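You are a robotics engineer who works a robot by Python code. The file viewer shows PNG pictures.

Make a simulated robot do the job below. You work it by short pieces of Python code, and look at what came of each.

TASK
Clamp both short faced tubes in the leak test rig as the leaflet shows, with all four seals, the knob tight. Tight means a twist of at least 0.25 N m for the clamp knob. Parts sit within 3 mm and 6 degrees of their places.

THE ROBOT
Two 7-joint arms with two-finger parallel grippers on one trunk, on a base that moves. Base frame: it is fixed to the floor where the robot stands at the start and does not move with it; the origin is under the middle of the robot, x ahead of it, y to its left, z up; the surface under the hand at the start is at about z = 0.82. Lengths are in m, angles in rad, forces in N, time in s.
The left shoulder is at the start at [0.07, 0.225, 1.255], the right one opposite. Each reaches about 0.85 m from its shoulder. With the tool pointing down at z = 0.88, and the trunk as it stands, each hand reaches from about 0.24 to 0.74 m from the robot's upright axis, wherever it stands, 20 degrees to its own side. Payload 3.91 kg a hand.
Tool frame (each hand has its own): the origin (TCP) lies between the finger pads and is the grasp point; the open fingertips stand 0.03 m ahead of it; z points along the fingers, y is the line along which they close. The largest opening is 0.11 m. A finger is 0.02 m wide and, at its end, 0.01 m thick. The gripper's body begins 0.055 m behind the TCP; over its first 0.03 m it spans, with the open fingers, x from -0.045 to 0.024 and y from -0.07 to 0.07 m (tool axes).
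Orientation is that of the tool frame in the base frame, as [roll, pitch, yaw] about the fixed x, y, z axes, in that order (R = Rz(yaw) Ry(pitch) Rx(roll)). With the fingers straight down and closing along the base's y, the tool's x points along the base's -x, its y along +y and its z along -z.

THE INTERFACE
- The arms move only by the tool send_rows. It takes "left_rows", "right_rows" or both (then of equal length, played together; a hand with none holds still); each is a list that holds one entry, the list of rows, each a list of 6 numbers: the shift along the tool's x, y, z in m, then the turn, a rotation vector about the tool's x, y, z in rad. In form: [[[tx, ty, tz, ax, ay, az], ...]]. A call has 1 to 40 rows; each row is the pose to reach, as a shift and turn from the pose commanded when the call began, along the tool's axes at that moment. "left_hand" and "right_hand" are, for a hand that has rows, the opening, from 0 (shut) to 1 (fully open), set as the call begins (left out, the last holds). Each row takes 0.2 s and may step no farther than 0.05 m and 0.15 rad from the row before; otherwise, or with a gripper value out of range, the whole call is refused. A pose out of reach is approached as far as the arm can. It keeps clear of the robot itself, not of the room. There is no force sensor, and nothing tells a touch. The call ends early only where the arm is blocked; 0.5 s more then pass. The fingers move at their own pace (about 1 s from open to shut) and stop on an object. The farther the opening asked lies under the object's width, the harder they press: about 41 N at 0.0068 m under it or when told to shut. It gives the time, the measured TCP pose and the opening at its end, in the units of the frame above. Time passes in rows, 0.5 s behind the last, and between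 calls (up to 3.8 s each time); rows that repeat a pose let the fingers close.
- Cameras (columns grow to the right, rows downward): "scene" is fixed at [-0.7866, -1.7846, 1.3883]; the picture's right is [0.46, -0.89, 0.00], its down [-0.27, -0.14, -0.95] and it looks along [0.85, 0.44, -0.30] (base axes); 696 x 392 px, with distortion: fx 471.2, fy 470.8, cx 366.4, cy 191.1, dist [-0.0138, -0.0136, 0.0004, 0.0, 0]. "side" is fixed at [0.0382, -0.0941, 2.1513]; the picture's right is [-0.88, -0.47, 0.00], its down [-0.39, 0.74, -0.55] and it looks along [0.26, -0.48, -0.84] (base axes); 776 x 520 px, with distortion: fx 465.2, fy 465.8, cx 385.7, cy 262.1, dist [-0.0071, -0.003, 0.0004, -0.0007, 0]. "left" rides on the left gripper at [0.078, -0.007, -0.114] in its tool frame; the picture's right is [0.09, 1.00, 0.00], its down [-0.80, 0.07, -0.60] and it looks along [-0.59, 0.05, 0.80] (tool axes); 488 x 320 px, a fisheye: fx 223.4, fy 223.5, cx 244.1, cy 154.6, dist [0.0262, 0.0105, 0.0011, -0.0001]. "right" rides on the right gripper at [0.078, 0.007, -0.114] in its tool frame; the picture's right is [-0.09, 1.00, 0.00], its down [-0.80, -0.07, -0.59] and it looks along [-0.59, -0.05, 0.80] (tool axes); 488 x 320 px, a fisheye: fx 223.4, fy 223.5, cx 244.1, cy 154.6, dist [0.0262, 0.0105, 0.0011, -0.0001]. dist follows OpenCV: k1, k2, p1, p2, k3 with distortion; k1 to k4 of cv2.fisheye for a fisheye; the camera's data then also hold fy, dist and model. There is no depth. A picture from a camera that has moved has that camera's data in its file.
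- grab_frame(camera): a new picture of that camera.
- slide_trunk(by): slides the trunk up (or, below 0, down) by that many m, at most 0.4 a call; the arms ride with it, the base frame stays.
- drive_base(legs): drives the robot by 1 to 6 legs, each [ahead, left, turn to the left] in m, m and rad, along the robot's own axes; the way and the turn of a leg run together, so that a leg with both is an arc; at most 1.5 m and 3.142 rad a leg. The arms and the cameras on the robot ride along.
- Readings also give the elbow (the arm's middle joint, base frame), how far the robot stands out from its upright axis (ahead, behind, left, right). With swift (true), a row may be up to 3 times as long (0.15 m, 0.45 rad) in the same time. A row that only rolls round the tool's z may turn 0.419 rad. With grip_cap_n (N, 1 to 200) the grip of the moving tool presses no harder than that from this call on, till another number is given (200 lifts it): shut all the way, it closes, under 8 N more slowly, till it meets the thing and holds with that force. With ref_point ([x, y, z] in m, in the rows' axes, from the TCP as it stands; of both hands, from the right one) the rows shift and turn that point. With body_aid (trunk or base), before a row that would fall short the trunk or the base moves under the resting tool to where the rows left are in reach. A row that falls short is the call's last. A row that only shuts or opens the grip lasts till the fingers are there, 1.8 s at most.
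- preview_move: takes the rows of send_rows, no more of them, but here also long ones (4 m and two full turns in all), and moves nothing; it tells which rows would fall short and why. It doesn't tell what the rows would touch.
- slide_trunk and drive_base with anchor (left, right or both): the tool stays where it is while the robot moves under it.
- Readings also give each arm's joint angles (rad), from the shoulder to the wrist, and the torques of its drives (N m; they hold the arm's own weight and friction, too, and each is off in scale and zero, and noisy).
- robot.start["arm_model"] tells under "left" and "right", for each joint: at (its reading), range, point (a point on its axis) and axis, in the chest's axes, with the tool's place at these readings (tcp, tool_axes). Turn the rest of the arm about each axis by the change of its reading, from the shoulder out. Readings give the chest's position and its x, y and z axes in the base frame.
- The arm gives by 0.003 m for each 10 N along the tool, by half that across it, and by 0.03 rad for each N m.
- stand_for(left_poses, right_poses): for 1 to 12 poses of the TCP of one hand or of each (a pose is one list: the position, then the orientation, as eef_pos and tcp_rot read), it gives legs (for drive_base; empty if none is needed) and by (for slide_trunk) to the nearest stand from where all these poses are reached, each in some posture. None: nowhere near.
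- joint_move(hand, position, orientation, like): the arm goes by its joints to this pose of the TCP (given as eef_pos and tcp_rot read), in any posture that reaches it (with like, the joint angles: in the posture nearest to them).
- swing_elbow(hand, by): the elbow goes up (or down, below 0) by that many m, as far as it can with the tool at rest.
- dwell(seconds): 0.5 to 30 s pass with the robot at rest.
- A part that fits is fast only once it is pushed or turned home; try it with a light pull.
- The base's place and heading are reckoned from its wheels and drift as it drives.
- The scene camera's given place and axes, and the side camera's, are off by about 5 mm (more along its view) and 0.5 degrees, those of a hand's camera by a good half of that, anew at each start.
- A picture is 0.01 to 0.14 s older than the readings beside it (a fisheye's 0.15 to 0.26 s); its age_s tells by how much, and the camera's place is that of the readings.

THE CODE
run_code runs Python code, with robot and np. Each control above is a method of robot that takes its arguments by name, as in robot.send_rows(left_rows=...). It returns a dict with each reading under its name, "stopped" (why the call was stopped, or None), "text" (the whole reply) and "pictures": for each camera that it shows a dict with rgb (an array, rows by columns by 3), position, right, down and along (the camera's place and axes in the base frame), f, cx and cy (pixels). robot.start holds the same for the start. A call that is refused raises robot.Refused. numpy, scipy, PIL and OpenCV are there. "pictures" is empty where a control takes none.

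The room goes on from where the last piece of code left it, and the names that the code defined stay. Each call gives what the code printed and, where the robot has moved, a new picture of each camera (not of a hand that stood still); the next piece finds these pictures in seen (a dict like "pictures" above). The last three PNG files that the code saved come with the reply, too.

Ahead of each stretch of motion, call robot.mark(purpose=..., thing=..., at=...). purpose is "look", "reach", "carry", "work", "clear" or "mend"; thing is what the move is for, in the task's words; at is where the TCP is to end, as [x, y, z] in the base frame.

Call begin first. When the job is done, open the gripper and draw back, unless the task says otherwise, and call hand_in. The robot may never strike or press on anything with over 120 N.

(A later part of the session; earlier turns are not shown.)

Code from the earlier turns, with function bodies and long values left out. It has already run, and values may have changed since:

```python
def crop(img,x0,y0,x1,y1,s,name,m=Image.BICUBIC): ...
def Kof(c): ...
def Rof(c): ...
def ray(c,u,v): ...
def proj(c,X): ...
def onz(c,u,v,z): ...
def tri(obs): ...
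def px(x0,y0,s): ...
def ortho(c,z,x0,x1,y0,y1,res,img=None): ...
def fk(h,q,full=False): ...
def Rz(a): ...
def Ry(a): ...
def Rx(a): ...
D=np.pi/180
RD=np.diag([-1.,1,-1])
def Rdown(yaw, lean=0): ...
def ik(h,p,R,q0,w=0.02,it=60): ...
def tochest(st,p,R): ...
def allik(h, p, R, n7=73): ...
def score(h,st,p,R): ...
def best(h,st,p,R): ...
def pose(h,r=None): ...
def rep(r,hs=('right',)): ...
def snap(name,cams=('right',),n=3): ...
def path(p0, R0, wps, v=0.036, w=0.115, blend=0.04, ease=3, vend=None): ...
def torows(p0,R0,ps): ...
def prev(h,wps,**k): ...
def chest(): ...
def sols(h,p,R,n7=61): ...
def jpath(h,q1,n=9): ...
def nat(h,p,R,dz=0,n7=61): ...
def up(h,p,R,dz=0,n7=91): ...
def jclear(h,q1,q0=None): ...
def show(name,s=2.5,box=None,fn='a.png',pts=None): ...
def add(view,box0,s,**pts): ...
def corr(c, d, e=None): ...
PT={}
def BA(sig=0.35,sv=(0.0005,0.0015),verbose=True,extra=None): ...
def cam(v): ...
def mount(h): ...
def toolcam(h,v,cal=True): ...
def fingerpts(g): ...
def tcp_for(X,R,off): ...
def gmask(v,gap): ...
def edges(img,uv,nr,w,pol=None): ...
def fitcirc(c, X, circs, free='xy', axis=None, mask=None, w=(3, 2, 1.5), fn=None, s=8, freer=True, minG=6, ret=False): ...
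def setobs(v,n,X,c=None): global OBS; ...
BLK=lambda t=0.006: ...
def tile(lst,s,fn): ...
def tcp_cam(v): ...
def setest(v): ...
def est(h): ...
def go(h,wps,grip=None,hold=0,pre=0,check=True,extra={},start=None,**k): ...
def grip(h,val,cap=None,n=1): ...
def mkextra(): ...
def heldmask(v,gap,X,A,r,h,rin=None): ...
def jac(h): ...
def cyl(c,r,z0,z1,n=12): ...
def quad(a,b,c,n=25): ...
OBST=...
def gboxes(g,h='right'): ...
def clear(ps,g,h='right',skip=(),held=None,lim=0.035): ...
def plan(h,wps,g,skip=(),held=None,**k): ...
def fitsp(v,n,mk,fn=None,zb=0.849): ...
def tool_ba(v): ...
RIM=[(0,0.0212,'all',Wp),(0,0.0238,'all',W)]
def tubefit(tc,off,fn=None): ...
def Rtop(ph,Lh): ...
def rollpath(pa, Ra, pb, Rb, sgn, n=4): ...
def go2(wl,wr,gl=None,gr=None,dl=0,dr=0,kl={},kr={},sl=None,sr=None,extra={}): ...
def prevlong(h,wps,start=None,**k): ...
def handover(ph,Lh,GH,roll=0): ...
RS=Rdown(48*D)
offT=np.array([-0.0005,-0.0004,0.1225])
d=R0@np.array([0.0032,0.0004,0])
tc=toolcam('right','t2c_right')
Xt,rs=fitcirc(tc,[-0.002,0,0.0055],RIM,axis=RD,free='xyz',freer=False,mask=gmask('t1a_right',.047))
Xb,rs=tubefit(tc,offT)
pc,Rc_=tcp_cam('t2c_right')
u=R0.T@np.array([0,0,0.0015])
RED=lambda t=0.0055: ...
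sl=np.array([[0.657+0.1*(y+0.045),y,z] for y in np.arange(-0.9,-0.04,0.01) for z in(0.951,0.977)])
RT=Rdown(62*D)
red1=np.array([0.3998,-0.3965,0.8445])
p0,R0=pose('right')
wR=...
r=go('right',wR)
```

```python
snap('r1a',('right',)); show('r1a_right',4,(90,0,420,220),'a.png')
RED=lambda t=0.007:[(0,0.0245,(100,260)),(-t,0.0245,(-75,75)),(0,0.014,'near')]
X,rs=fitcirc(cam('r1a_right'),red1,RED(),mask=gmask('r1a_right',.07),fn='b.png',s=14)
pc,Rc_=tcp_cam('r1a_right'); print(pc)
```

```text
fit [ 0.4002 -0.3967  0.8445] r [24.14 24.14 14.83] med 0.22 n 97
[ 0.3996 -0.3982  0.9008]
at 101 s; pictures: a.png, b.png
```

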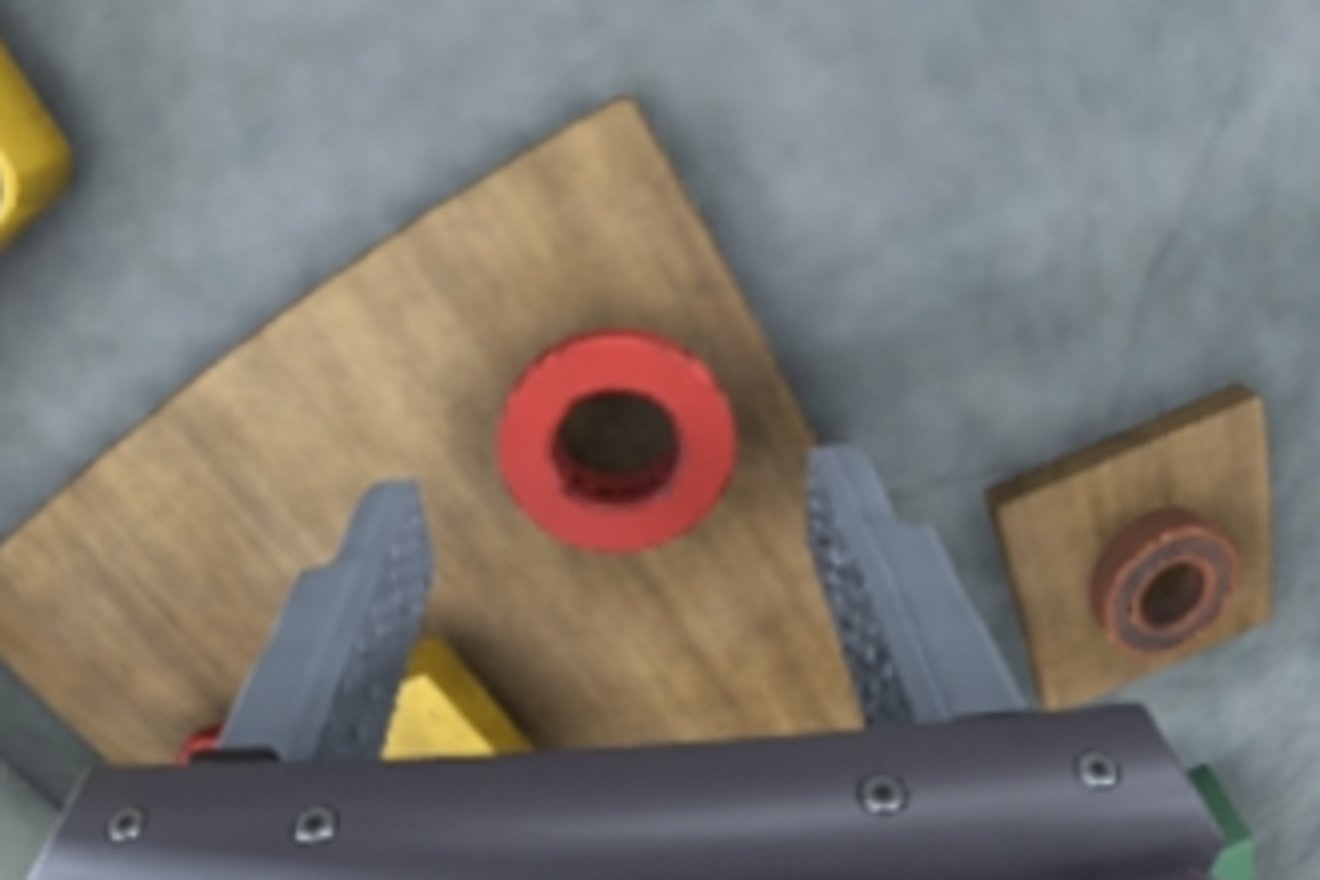

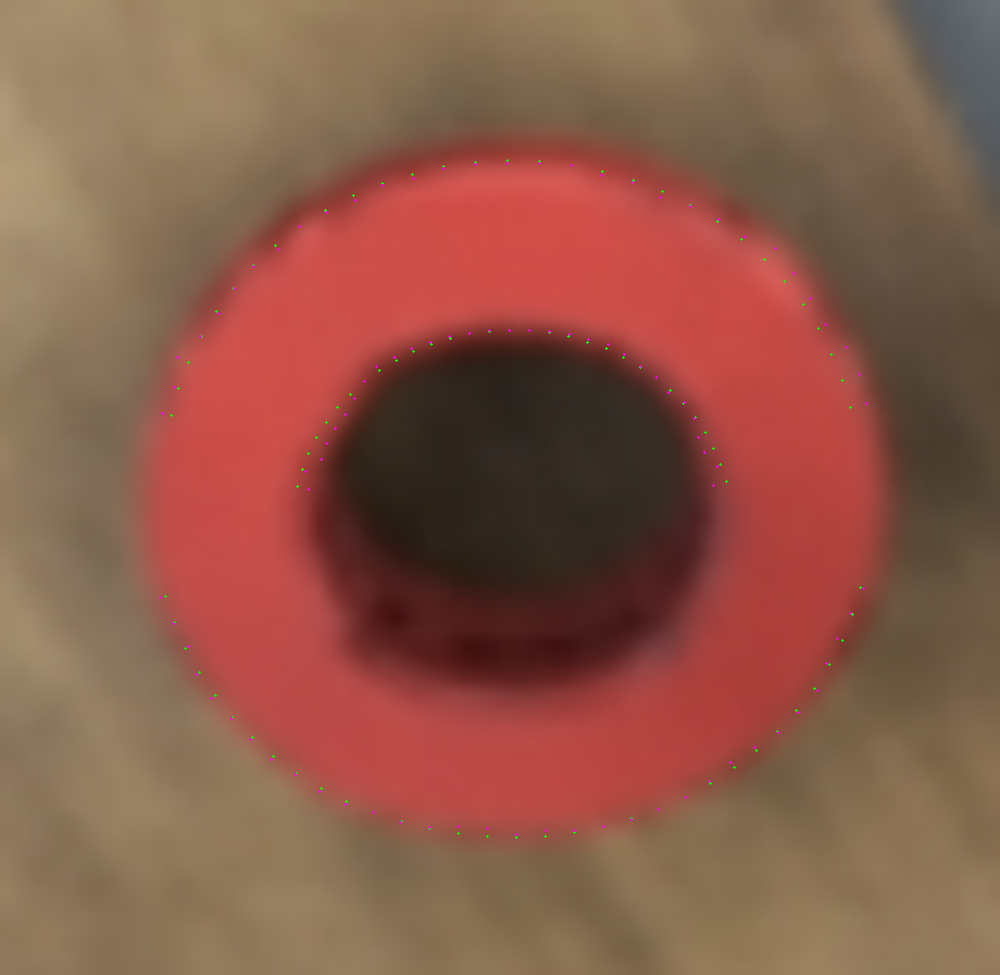

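```python
PR=(-.8,.5,.3)
RED=lambda t=0.005:[(0,0.0252,(95,265),PR),(-t,0.0252,(-80,80),PR),(0,0.014,'near',(.9,.2,.2))]
for t in (0.004,0.005,0.006): X,rs=fitcirc(cam('r1a_right'),red1,RED(t),mask=gmask('r1a_right',.07))
X,rs=fitcirc(cam('r1a_right'),red1,RED(),mask=gmask('r1a_right',.07),fn='b.png',s=14)
r=go('right',[([X[0],X[1],0.8660],RT)],start=(pc,Rc_),v=0.014,ease=2)
snap('r1b',('right',)); tc=toolcam('right','r1b_right')
Xr,rs=fitcirc(tc,[0,0,0.0215],RED(),axis=RD,mask=gmask('r1b_right',.07),w=(5,3,1.5))
```

```text
fit [ 0.3994 -0.3976  0.8445] r [25.01 25.01 13.76] med 0.12 n 101
  fit [ 0.3995 -0.3974  0.8445] r [24.93 24.93 13.87] med 0.11 n 101
  fit [ 0.3995 -0.3973  0.8445] r [24.85 24.85 13.99] med 0.12 n 101
  fit [ 0.3995 -0.3974  0.8445] r [24.93 24.93 13.87] med 0.11 n 101
t 102.3 stopped None chest [0.0237, -0.2427, 1.4469] base [0.0223, -0.2447, 0.0]
right [0.3995, -0.3951, 0.8666] [3.14, -0.003, -2.058] gap 0.0702 
  q [1.091, 0.534, -2.03, 1.477, -0.824, -0.346, 1.393] tq [13.49, 1.18, 5.37, 3.27, -0.05, -0.22, 0.0] el [0.3246, -0.6061, 1.3151]
  rows 4 err mm [0.  2.3 0.6] deg [-0.11  0.16  0.09]
  fit [ 0.0005 -0.0001  0.0215] r [24.48 24.48 13.87] med 0.16 n 101
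at 102 s; pictures: scene, right, side, b.png
```

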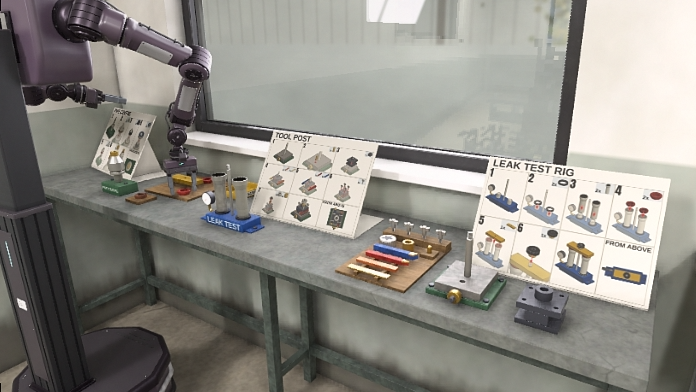

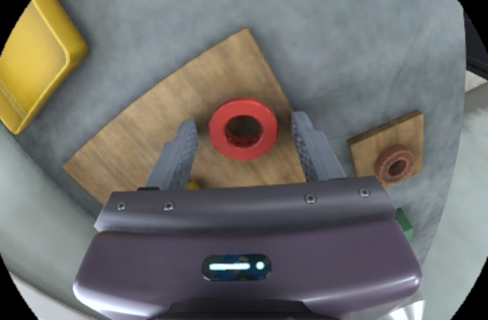

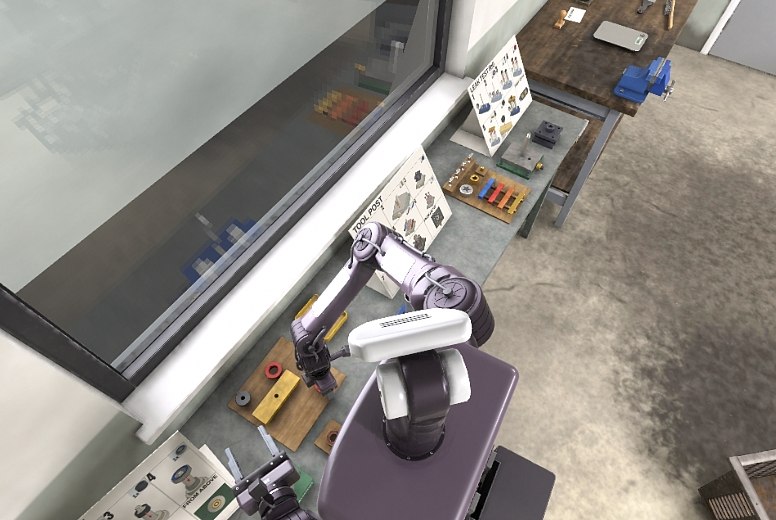

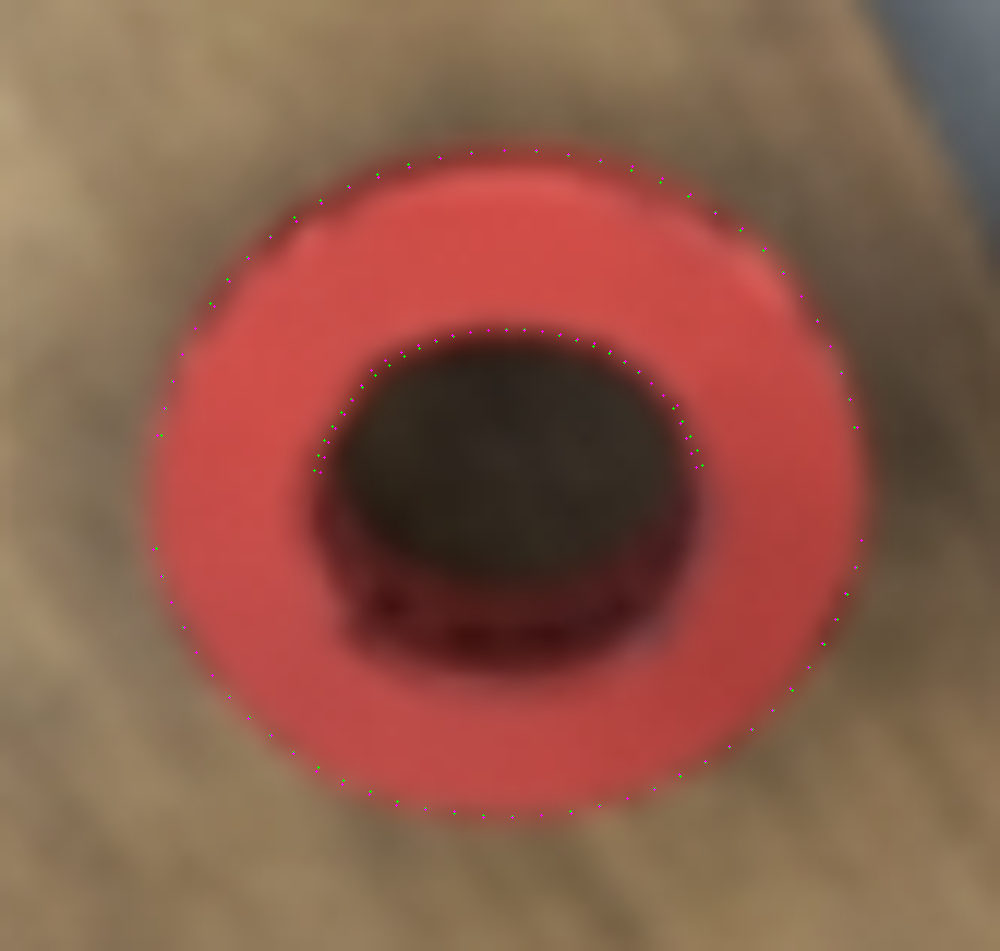

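```python
r=robot.send_rows(right_rows=[[[0,0,0.0015,0,0,0]]*4],right_hand=0.0,grip_cap_n=20); rep(r)
snap('r1c',('right',)); tc=toolcam('right','r1c_right'); show('r1c_right',8,(180,70,310,190),'a.png')
Xr,rs=fitcirc(tc,[0,0,0.0215],RED(),axis=RD,mask=gmask('r1c_right',.05),w=(5,3,1.5))
print(tcp_cam('r1c_right')[0])
```

```text
t 103.6 stopped None chest [0.0238, -0.2425, 1.4469] base [0.0223, -0.2447, 0.0]
right [0.3997, -0.396, 0.8655] [3.141, 0.001, -2.058] gap 0.0495 
  q [1.087, 0.534, -2.028, 1.471, -0.82, -0.346, 1.389] tq [12.51, 0.41, 5.34, 2.34, -0.04, -0.09, -0.07] el [0.323, -0.6032, 1.3137]
  fit [0.0002 0.     0.0215] r [25.01 25.01 14.05] med 0.14 n 87
[ 0.3998 -0.3956  0.8641]
at 104 s; pictures: scene, right, side, a.png
```

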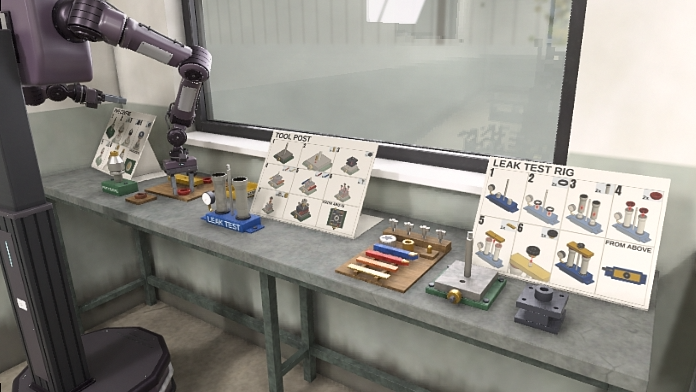

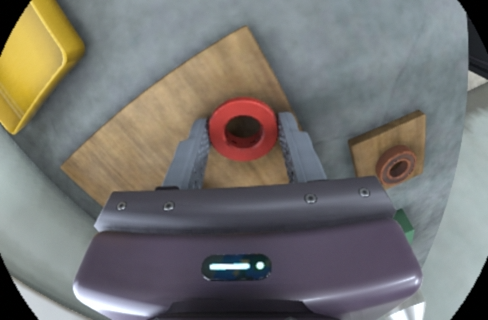

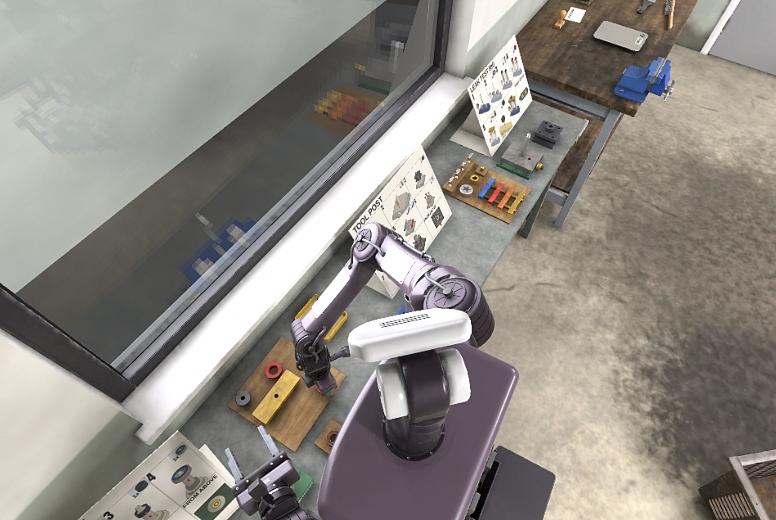

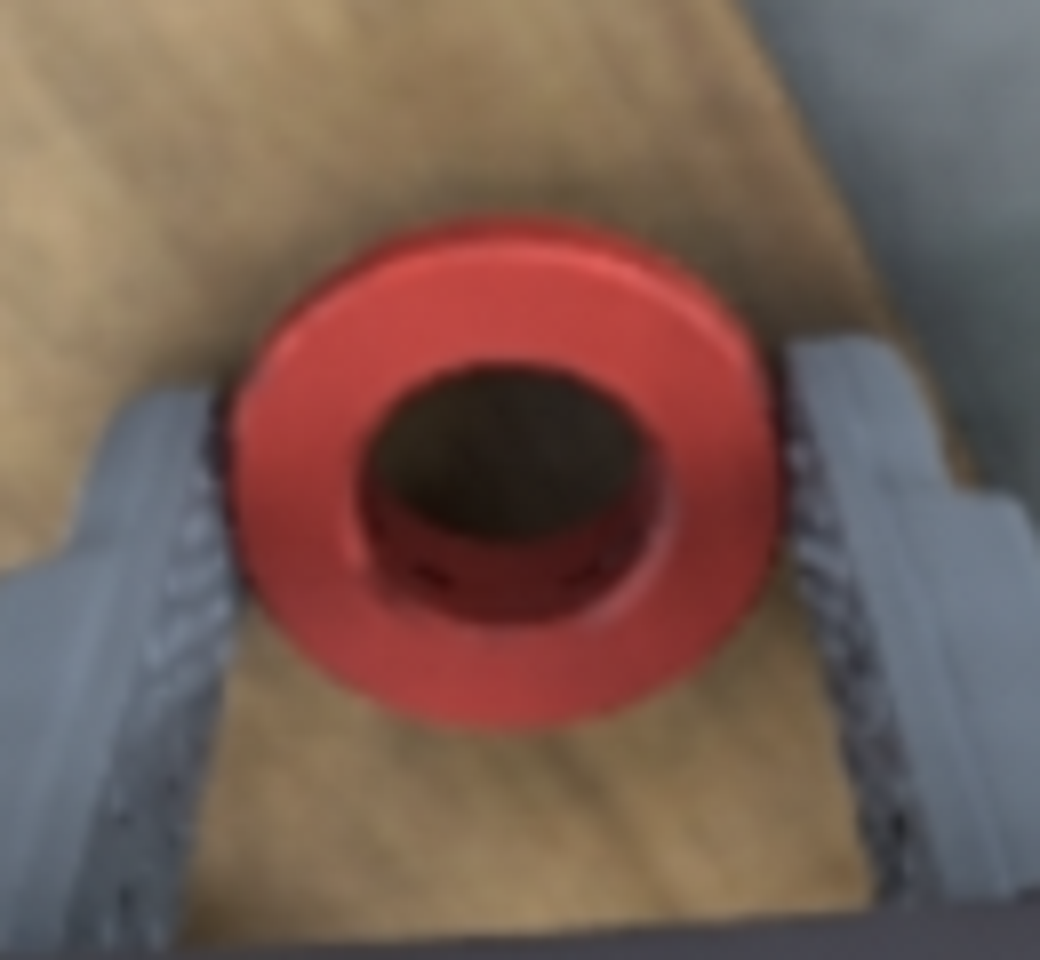

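```python
offR=np.array([0.0002,0,0.0215]); RT2=Rdown(75*D); tubeR=np.array([0.2676,-0.8022,0.976])
HR=([-.025,-.025,.021],[.025,.025,.036])
p0,R0=setest('r1c_right')
wR=[(p0+[0,-0.003,0.10],R0,0.06),([0.32,-0.62,1.08],Rdown(68*D),0.08),([0.268,-0.80,1.09],RT2,0.035),(tcp_for(tubeR+[0,-0.001,0.04],RT2,offR),RT2)]
plan('right',wR,0.05,held=HR)
robot.mark(purpose='carry',thing='first red seal into the right tube',at=[0.2676,-0.8022,1.0025])
r=go('right',wR)
```

```text
19 rows; 49 {'stud': (0.017, 'held', 47), 'bar': (0.031, 'held', 0), 'tubeR': (0.026, 'held', 48)} every row is in reach
t 108.6 stopped None chest [0.0232, -0.245, 1.4482] base [0.0223, -0.2447, 0.0]
right [0.2654, -0.8013, 1.0381] [3.139, -0.003, -1.837] gap 0.0492 
  q [1.515, 1.874, -2.025, 1.752, -1.07, -0.073, 0.126] tq [2.04, 0.86, 6.68, 1.17, 0.02, -0.16, -0.03] el [0.0198, -0.7614, 1.4442]
  rows 19 err mm [-2.3  1.7  0.6] deg [-0.13  0.19 -0.25]
at 109 s; pictures: scene, right, side
```

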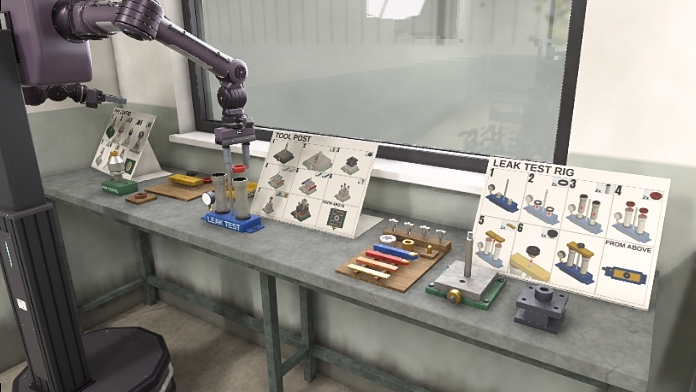

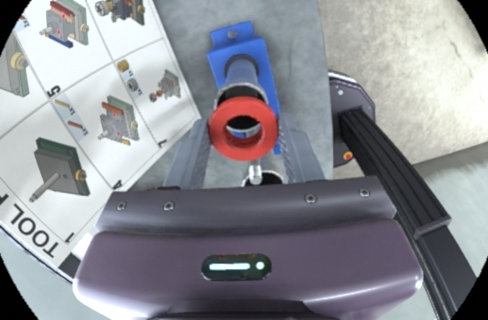

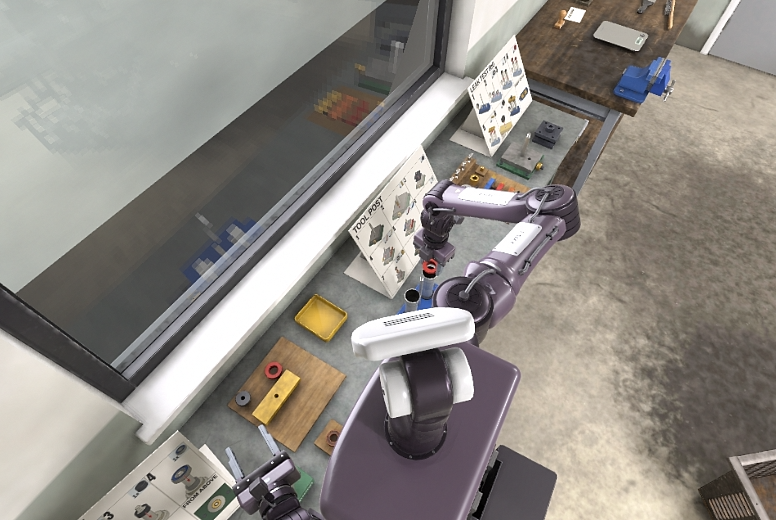

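```python
snap('r1d',('right','scene')); show('r1d_right',7,(170,40,320,190),'a.png'); show('r1d_scene',12,(195,130,275,215),'c.png')
tc=toolcam('right','r1d_right')
Xr,rs=fitcirc(tc,offR,RED(),axis=RD,mask=gmask('r1d_right',.05))
mk=heldmask('r1d_right',.05,Xr,RD,0.025,0.005)
Xs,rs=fitcirc(cam('r1d_right'),tubeR,RIM,mask=mk,fn='b.png',freer=False,w=(4,2.5,1.5))
pc,Rc_=tcp_cam('r1d_right'); print(pc+Rc_@Xr)
```

```text
fit [ 0.0006 -0.0002  0.0215] r [25.18 25.18 13.68] med 0.11 n 88
  fit [ 0.2669 -0.8027  0.976 ] r [21.2 23.8] med 0.14 n 63
[ 0.2654 -0.8023  1.0171]
at 109 s; pictures: a.png, c.png, b.png
```

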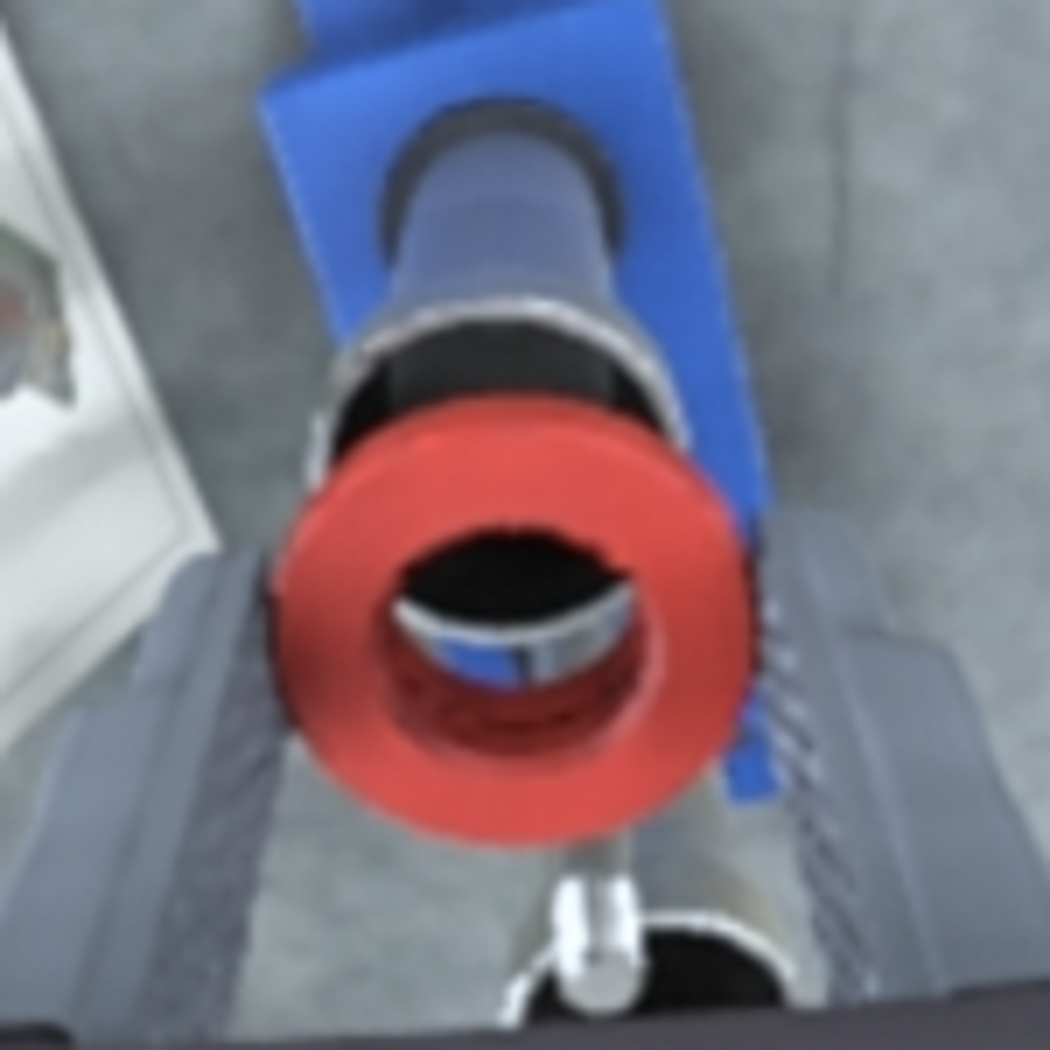

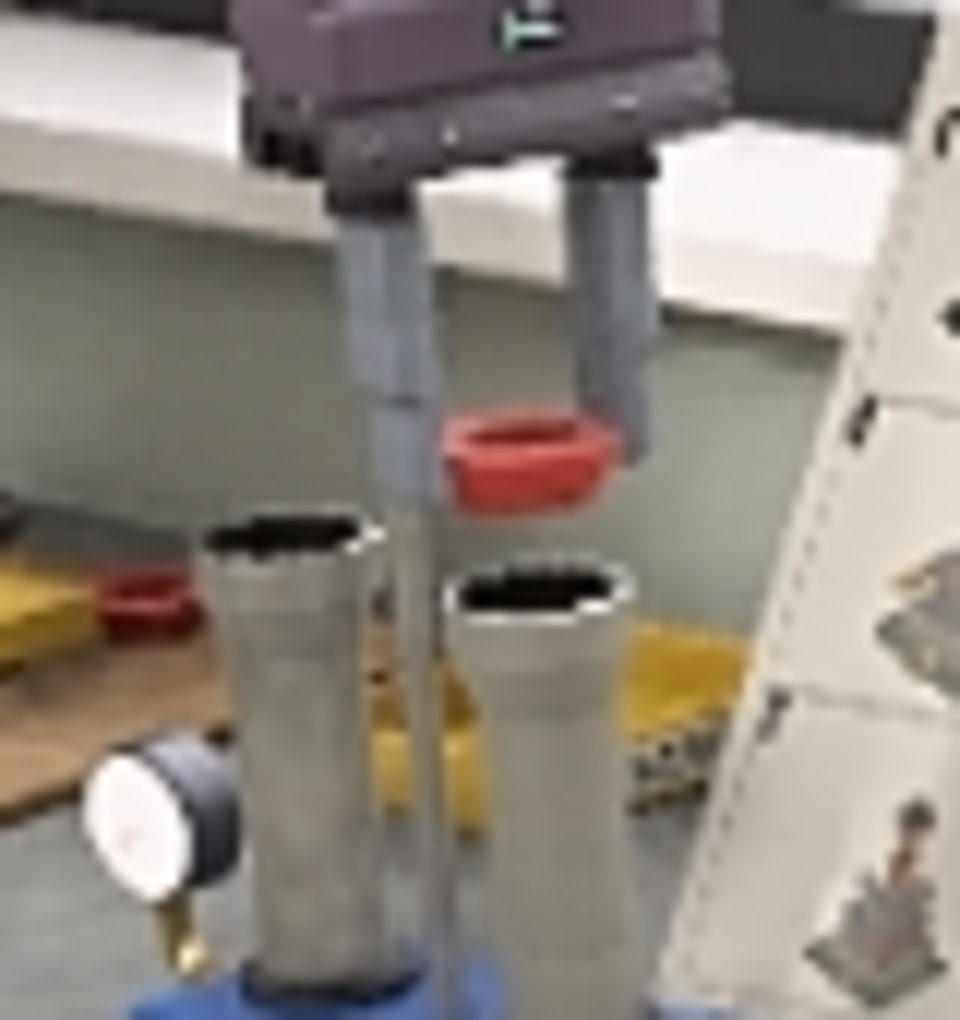

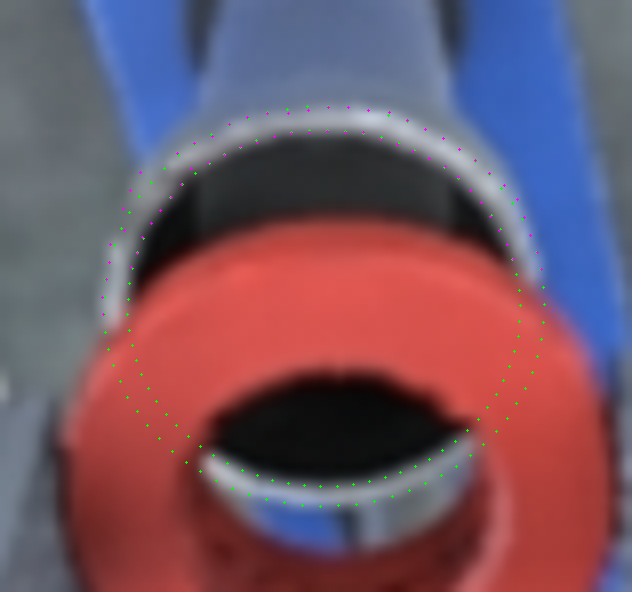

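```python
offR=np.array([0.0004,-0.0001,0.0215]); tgt=Xs[:2].copy()
r=go('right',[(tcp_for([*tgt,0.9945],RT2,offR),RT2)],start=(pc,Rc_),v=0.01,ease=2)
snap('r1e',('right',)); show('r1e_right',7,(170,40,320,190),'a.png')
Xs,rs=fitcirc(cam('r1e_right'),tubeR,RIM,mask=mk,fn='b.png',freer=False,w=(4,2.5,1.5))
pc,Rc_=tcp_cam('r1e_right'); print(pc+Rc_@offR)
Xs2,rs=fitcirc(cam('r1e_right'),[*tubeR[:2],0.856],[(-0.005,0.0238,(-100,100))],w=(4,2.5,1.5))
Xs2,rs=fitcirc(cam('r1d_right'),[*tubeR[:2],0.856],[(-0.005,0.0238,(-100,100))],w=(4,2.5,1.5))
```

```text
t 109.6 stopped None chest [0.0234, -0.2452, 1.4482] base [0.0223, -0.2447, 0.0]
right [0.2678, -0.8006, 1.0167] [-3.135, 0.0, -1.831] gap 0.0492 
  q [1.491, 1.831, -2.089, 1.721, -0.969, -0.066, 0.124] tq [2.25, 0.97, 6.25, 0.83, -0.02, -0.13, 0.02] el [0.0288, -0.763, 1.4413]
  rows 4 err mm [0.9 1.7 0.7] deg [-0.1  -0.36  0.09]
  fit [ 0.2675 -0.8035  0.976 ] r [21.2 23.8] med 0.29 n 43
[ 0.2675 -0.8014  0.9944]
  fit [ 0.2679 -0.804   0.856 ] r [23.5] med 0.07 n 42
  fit [ 0.2673 -0.8048  0.856 ] r [22.6] med 0.2 n 41
at 110 s; pictures: scene, right, side, a.png, b.png
```

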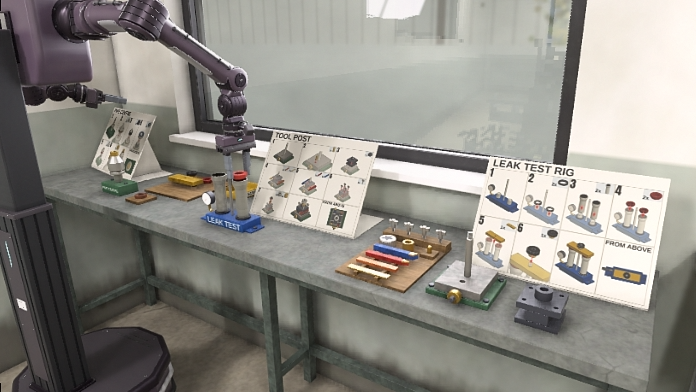

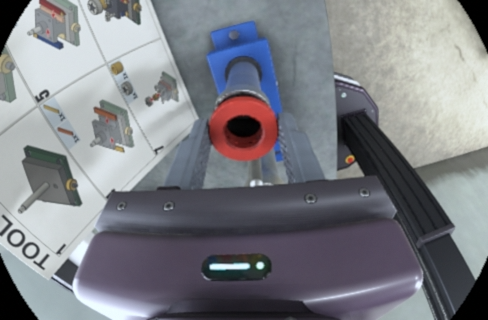

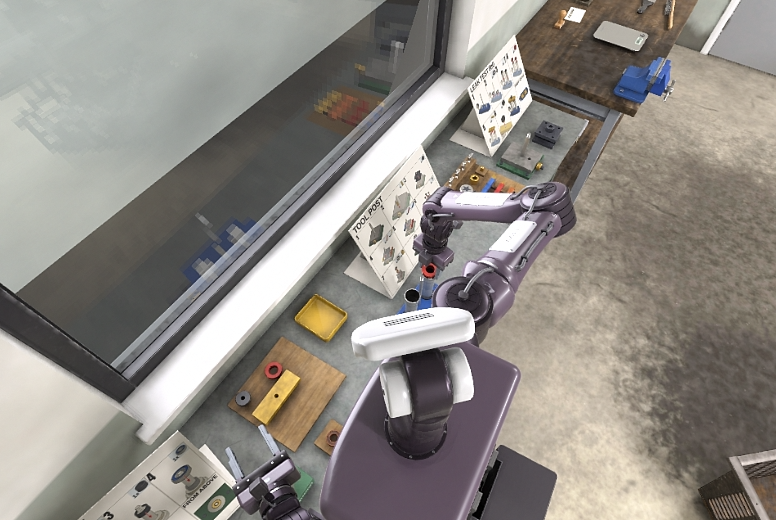

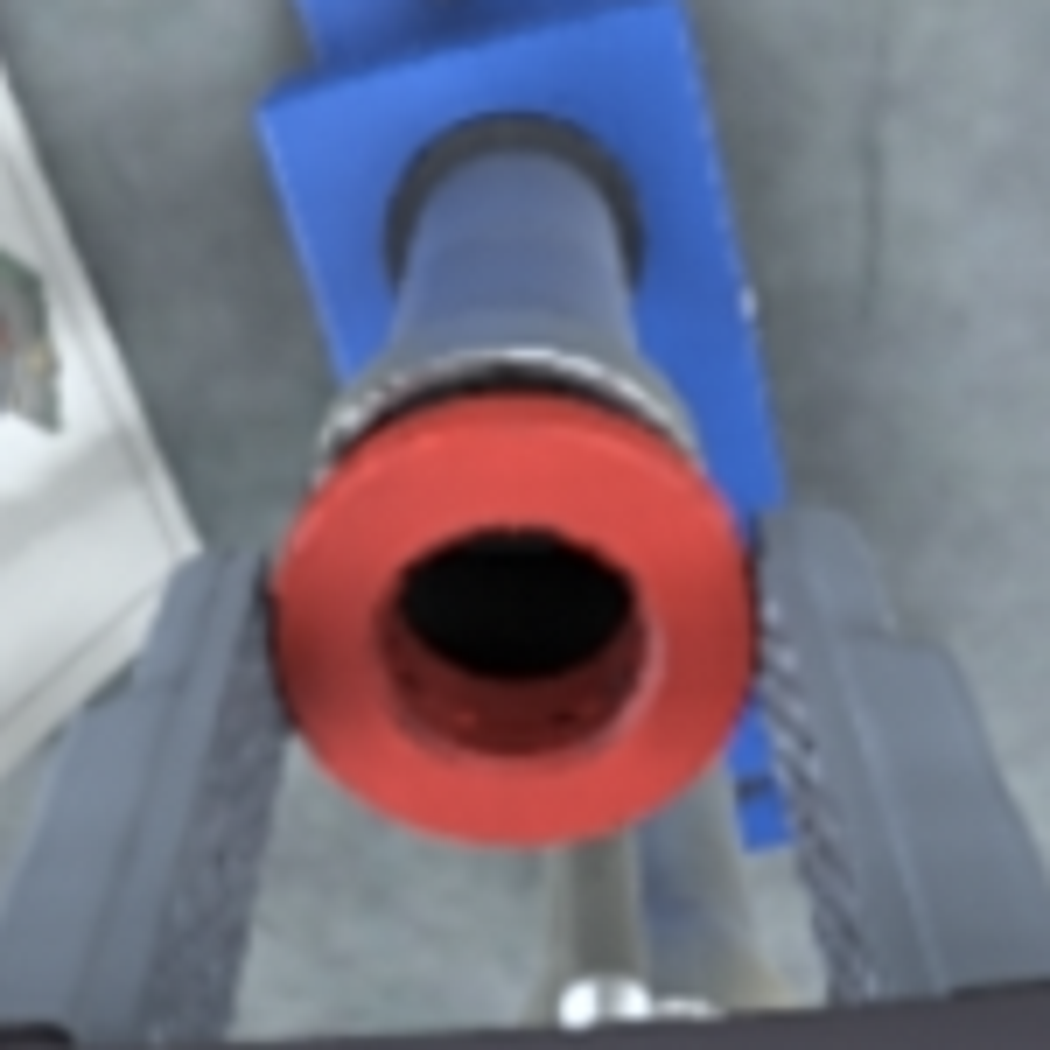

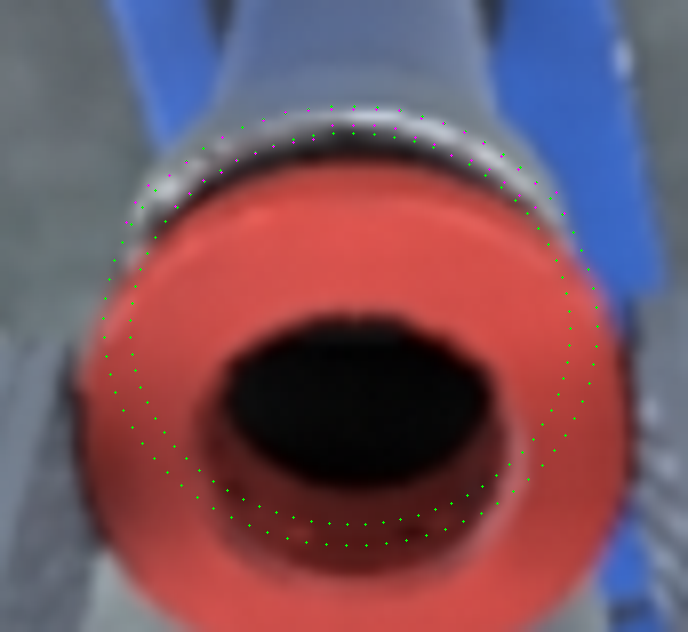

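```python
tgt=np.array([0.2675,-0.8036])
r=go('right',[(tcp_for([*tgt,0.992],Rc_,offR),Rc_,0.001),(tcp_for([*tgt,0.9815],Rc_,offR),Rc_)],start=(pc,Rc_),v=0.004,ease=2)
snap('r1f',('right','scene')); show('r1f_right',7,(170,40,320,190),'a.png'); show('r1f_scene',14,(205,150,270,205),'c.png')
pc,Rc_=tcp_cam('r1f_right')
Xr,rs=fitcirc(toolcam('right','r1f_right'),offR,RED(),axis=RD,mask=gmask('r1d_right',.05)); print(pc+Rc_@Xr)
Xs2,rs=fitcirc(cam('r1f_right'),[*tubeR[:2],0.856],[(-0.005,0.0238,(-100,100))],w=(4,2.5,1.5))
```

```text
t 111.0 stopped None chest [0.0205, -0.2428, 1.4468] base [0.0223, -0.2446, 0.0]
right [0.2657, -0.8039, 1.0053] [-3.14, 0.001, -1.829] gap 0.0492 
  q [1.475, 1.796, -2.122, 1.682, -0.922, -0.045, 0.124] tq [1.98, 1.14, 5.24, -0.06, 0.09, -0.54, 0.03] el [0.039, -0.7649, 1.4438]
  rows 5 err mm [-1.7 -0.8  2.3] deg [ 0.19  0.2  -0.02]
  fit [0.0005 0.     0.0215] r [25.14 25.14 13.62] med 0.12 n 88
[ 0.2664 -0.8027  0.9826]
  fit [ 0.2668 -0.8027  0.856 ] r [23.49] med 0.1 n 42
at 111 s; pictures: scene, right, side, a.png, c.png
```

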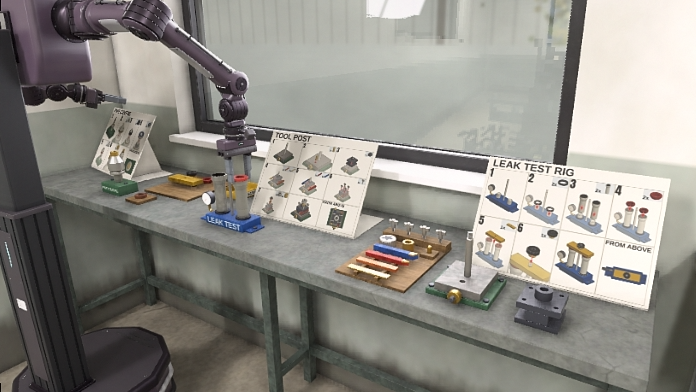

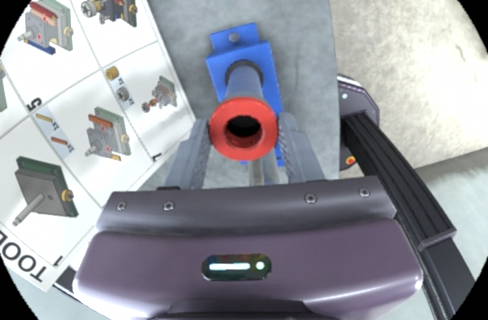

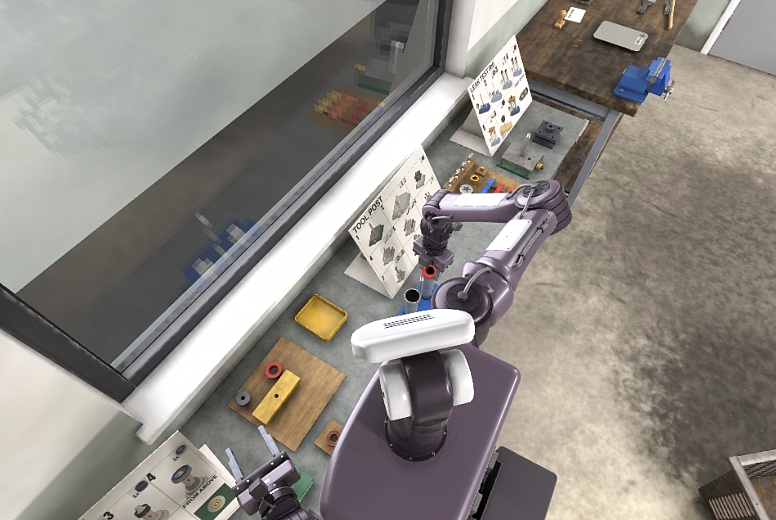

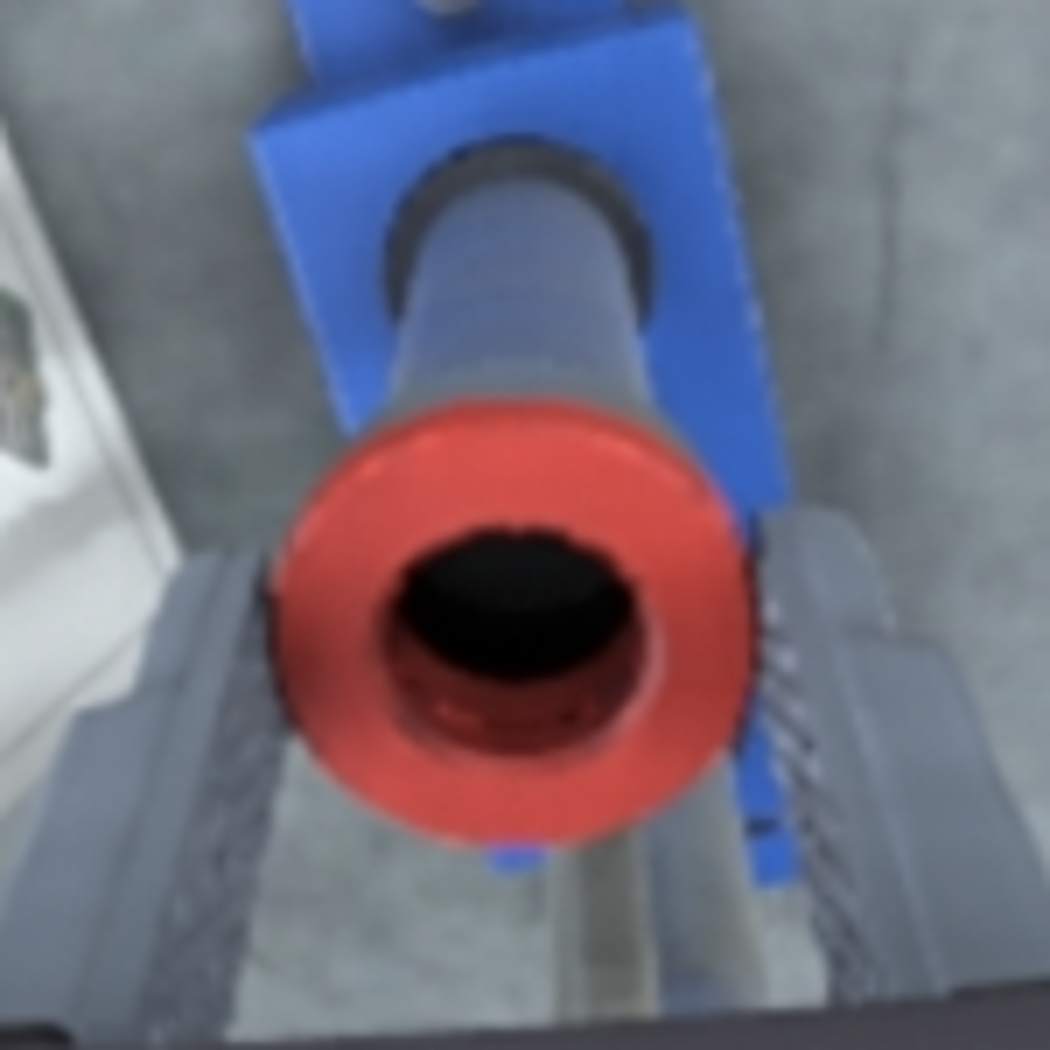

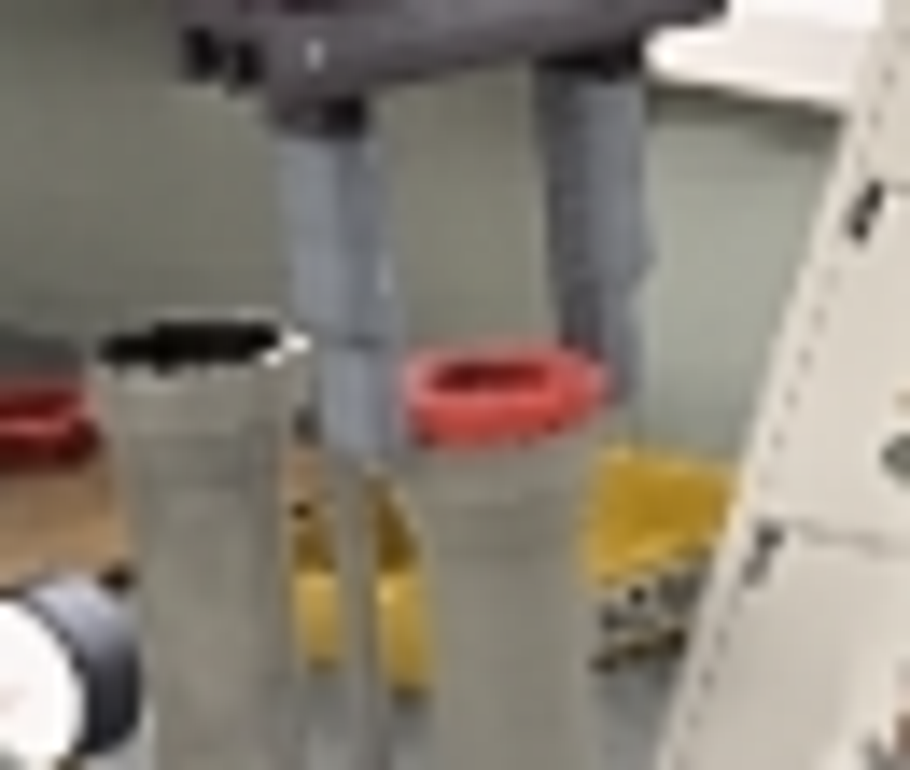

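```python
robot.mark(purpose='clear',thing='first red seal',at=[0.267,-0.803,1.085])
r=grip('right',0.068/0.11,n=1)
snap('r1g',('right',)); Xr,rs=fitcirc(cam('r1g_right'),[0.267,-0.803,0.982],RED(),mask=gmask('r1g_right',.068),free='xyz',freer=False)
OBST['tubeR']=cyl((0.2672,-0.8028),0.025,0.855,0.983)
red2=np.array([0.550,-0.3633,0.8440]); R2=Rdown(0*D)
p0,R0=pose('right')
wR=[(p0+[0.002,0,0.09],R0,0.035),([0.40,-0.60,1.08],Rdown(45*D),0.08),([0.525,-0.38,0.99],Rdown(3*D),0.06),([red2[0],red2[1],0.93],R2,0.02),([red2[0],red2[1],0.90],R2)]
plan('right',wR,0.068)
prevlong('right',wR+[([red2[0],red2[1],0.865],R2,0.001),([0.53,-0.37,1.0],R2),([0.35,-0.62,1.08],Rdown(35*D)),([0.2765,-0.707,1.04],RS),([0.2765,-0.707,1.0],RS)])
print(clear([(np.array([red2[0],red2[1],0.865]),R2)],0.068))
```

```text
t 112.0 stopped None chest [0.0226, -0.2451, 1.4464] base [0.0223, -0.2447, 0.0]
right [0.2674, -0.8061, 1.002] [-3.141, 0.003, -1.829] gap 0.068 
  q [1.473, 1.794, -2.124, 1.677, -0.918, -0.042, 0.122] tq [3.2, 2.35, 6.46, 0.92, -0.09, -0.21, -0.01] el [0.04, -0.7667, 1.4418]
  fit [ 0.267  -0.8014  0.9836] r [25.2 25.2 14. ] med 0.14 n 99
21 rows; 57 {'sill': (0.023, 'body', 55), 'bar': (0.025, 't1', 56), 'tubeR': (0.009, 't1', 0)} every row is in reach
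27 every row is in reach
{'sill': (0.023, 'body2', 0), 'bar': (0.02, 'f1', 0)}
at 112 s; pictures: scene, right, side
```

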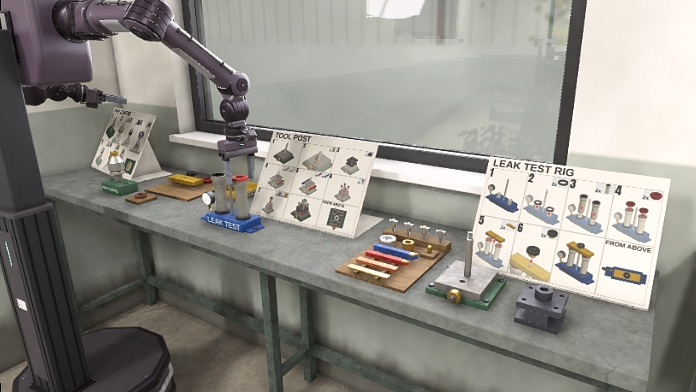

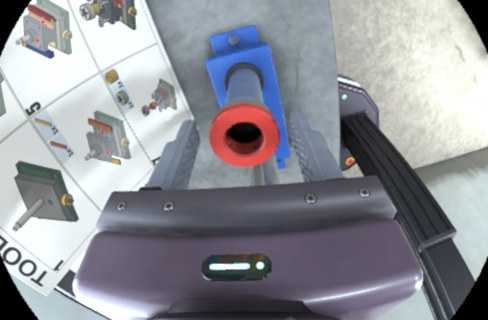

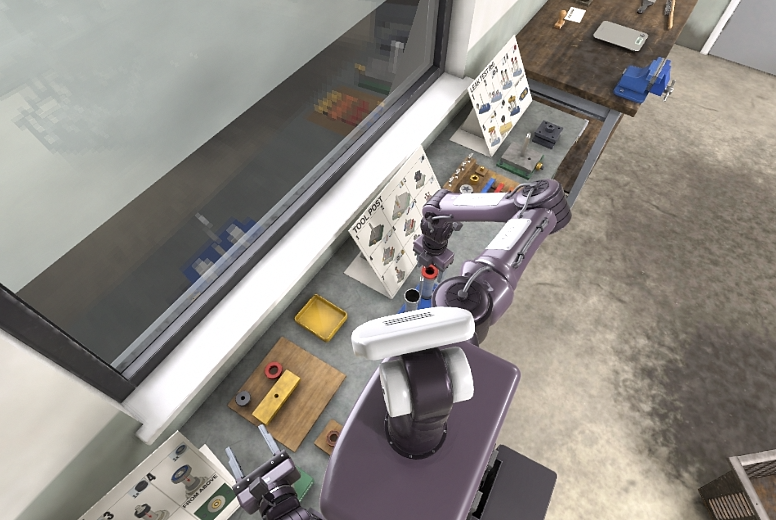

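```python
R2=Rdown(-3*D)
wR=[(p0+[0.002,0,0.09],R0,0.035),([0.40,-0.60,1.08],Rdown(45*D),0.08),([0.52,-0.38,0.99],Rdown(0*D),0.06),([red2[0]-0.004,red2[1],0.93],R2,0.02),([red2[0]-0.001,red2[1],0.90],R2)]
robot.mark(purpose='reach',thing='second red seal',at=[red2[0],red2[1],0.865])
r=go('right',wR)
```

```text
t 117.2 stopped None chest [0.0244, -0.2417, 1.4468] base [0.0223, -0.2447, 0.0]
right [0.548, -0.3638, 0.9] [-3.137, 0.003, 3.09] gap 0.068 
  q [1.147, 0.227, -1.876, 0.88, -1.002, -0.084, 2.318] tq [17.95, -0.18, 5.17, 1.22, -0.02, -0.11, -0.01] el [0.3596, -0.5167, 1.3186]
  rows 21 err mm [-1.  -0.5  0. ] deg [-0.27 -0.16  0.04]
at 117 s; pictures: scene, right, side
```

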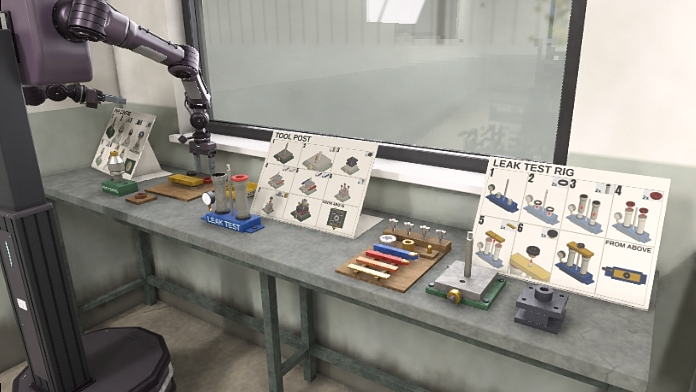

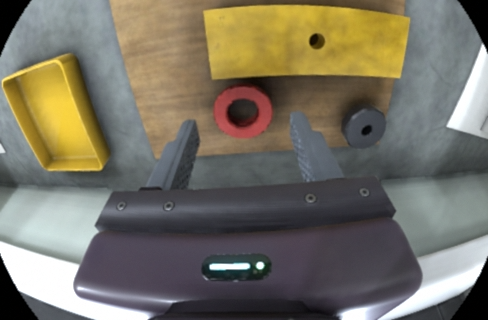

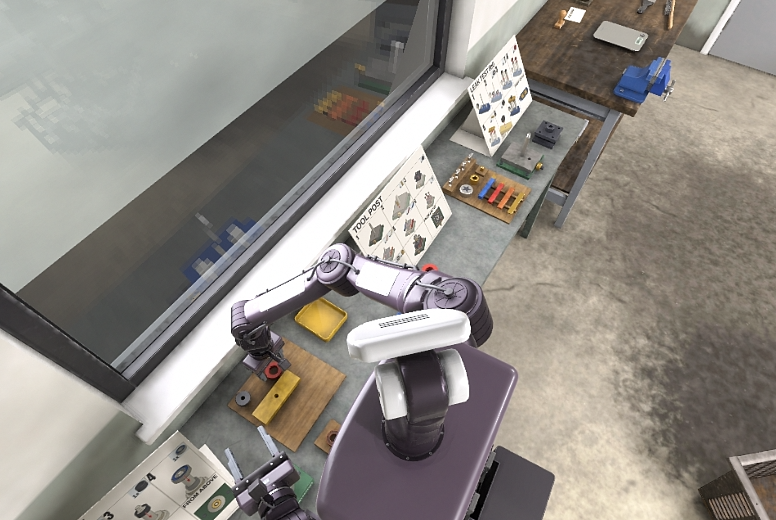

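```python
snap('r2a',('right','side','scene')); show('r2a_right',4,(130,0,460,220),'a.png'); show('r2a_side',8,(210,300,330,420),'c.png')
X,rs=fitcirc(cam('r2a_right'),red2,RED(),mask=gmask('r2a_right',.068),fn='b.png',s=14,w=(5,3,1.5))
pc,Rc_=tcp_cam('r2a_right'); print(pc)
```

```text
fit [ 0.5495 -0.3644  0.844 ] r [24.56 24.56 13.59] med 0.12 n 98
[ 0.5488 -0.3636  0.8986]
at 117 s; pictures: a.png, c.png, b.png
```

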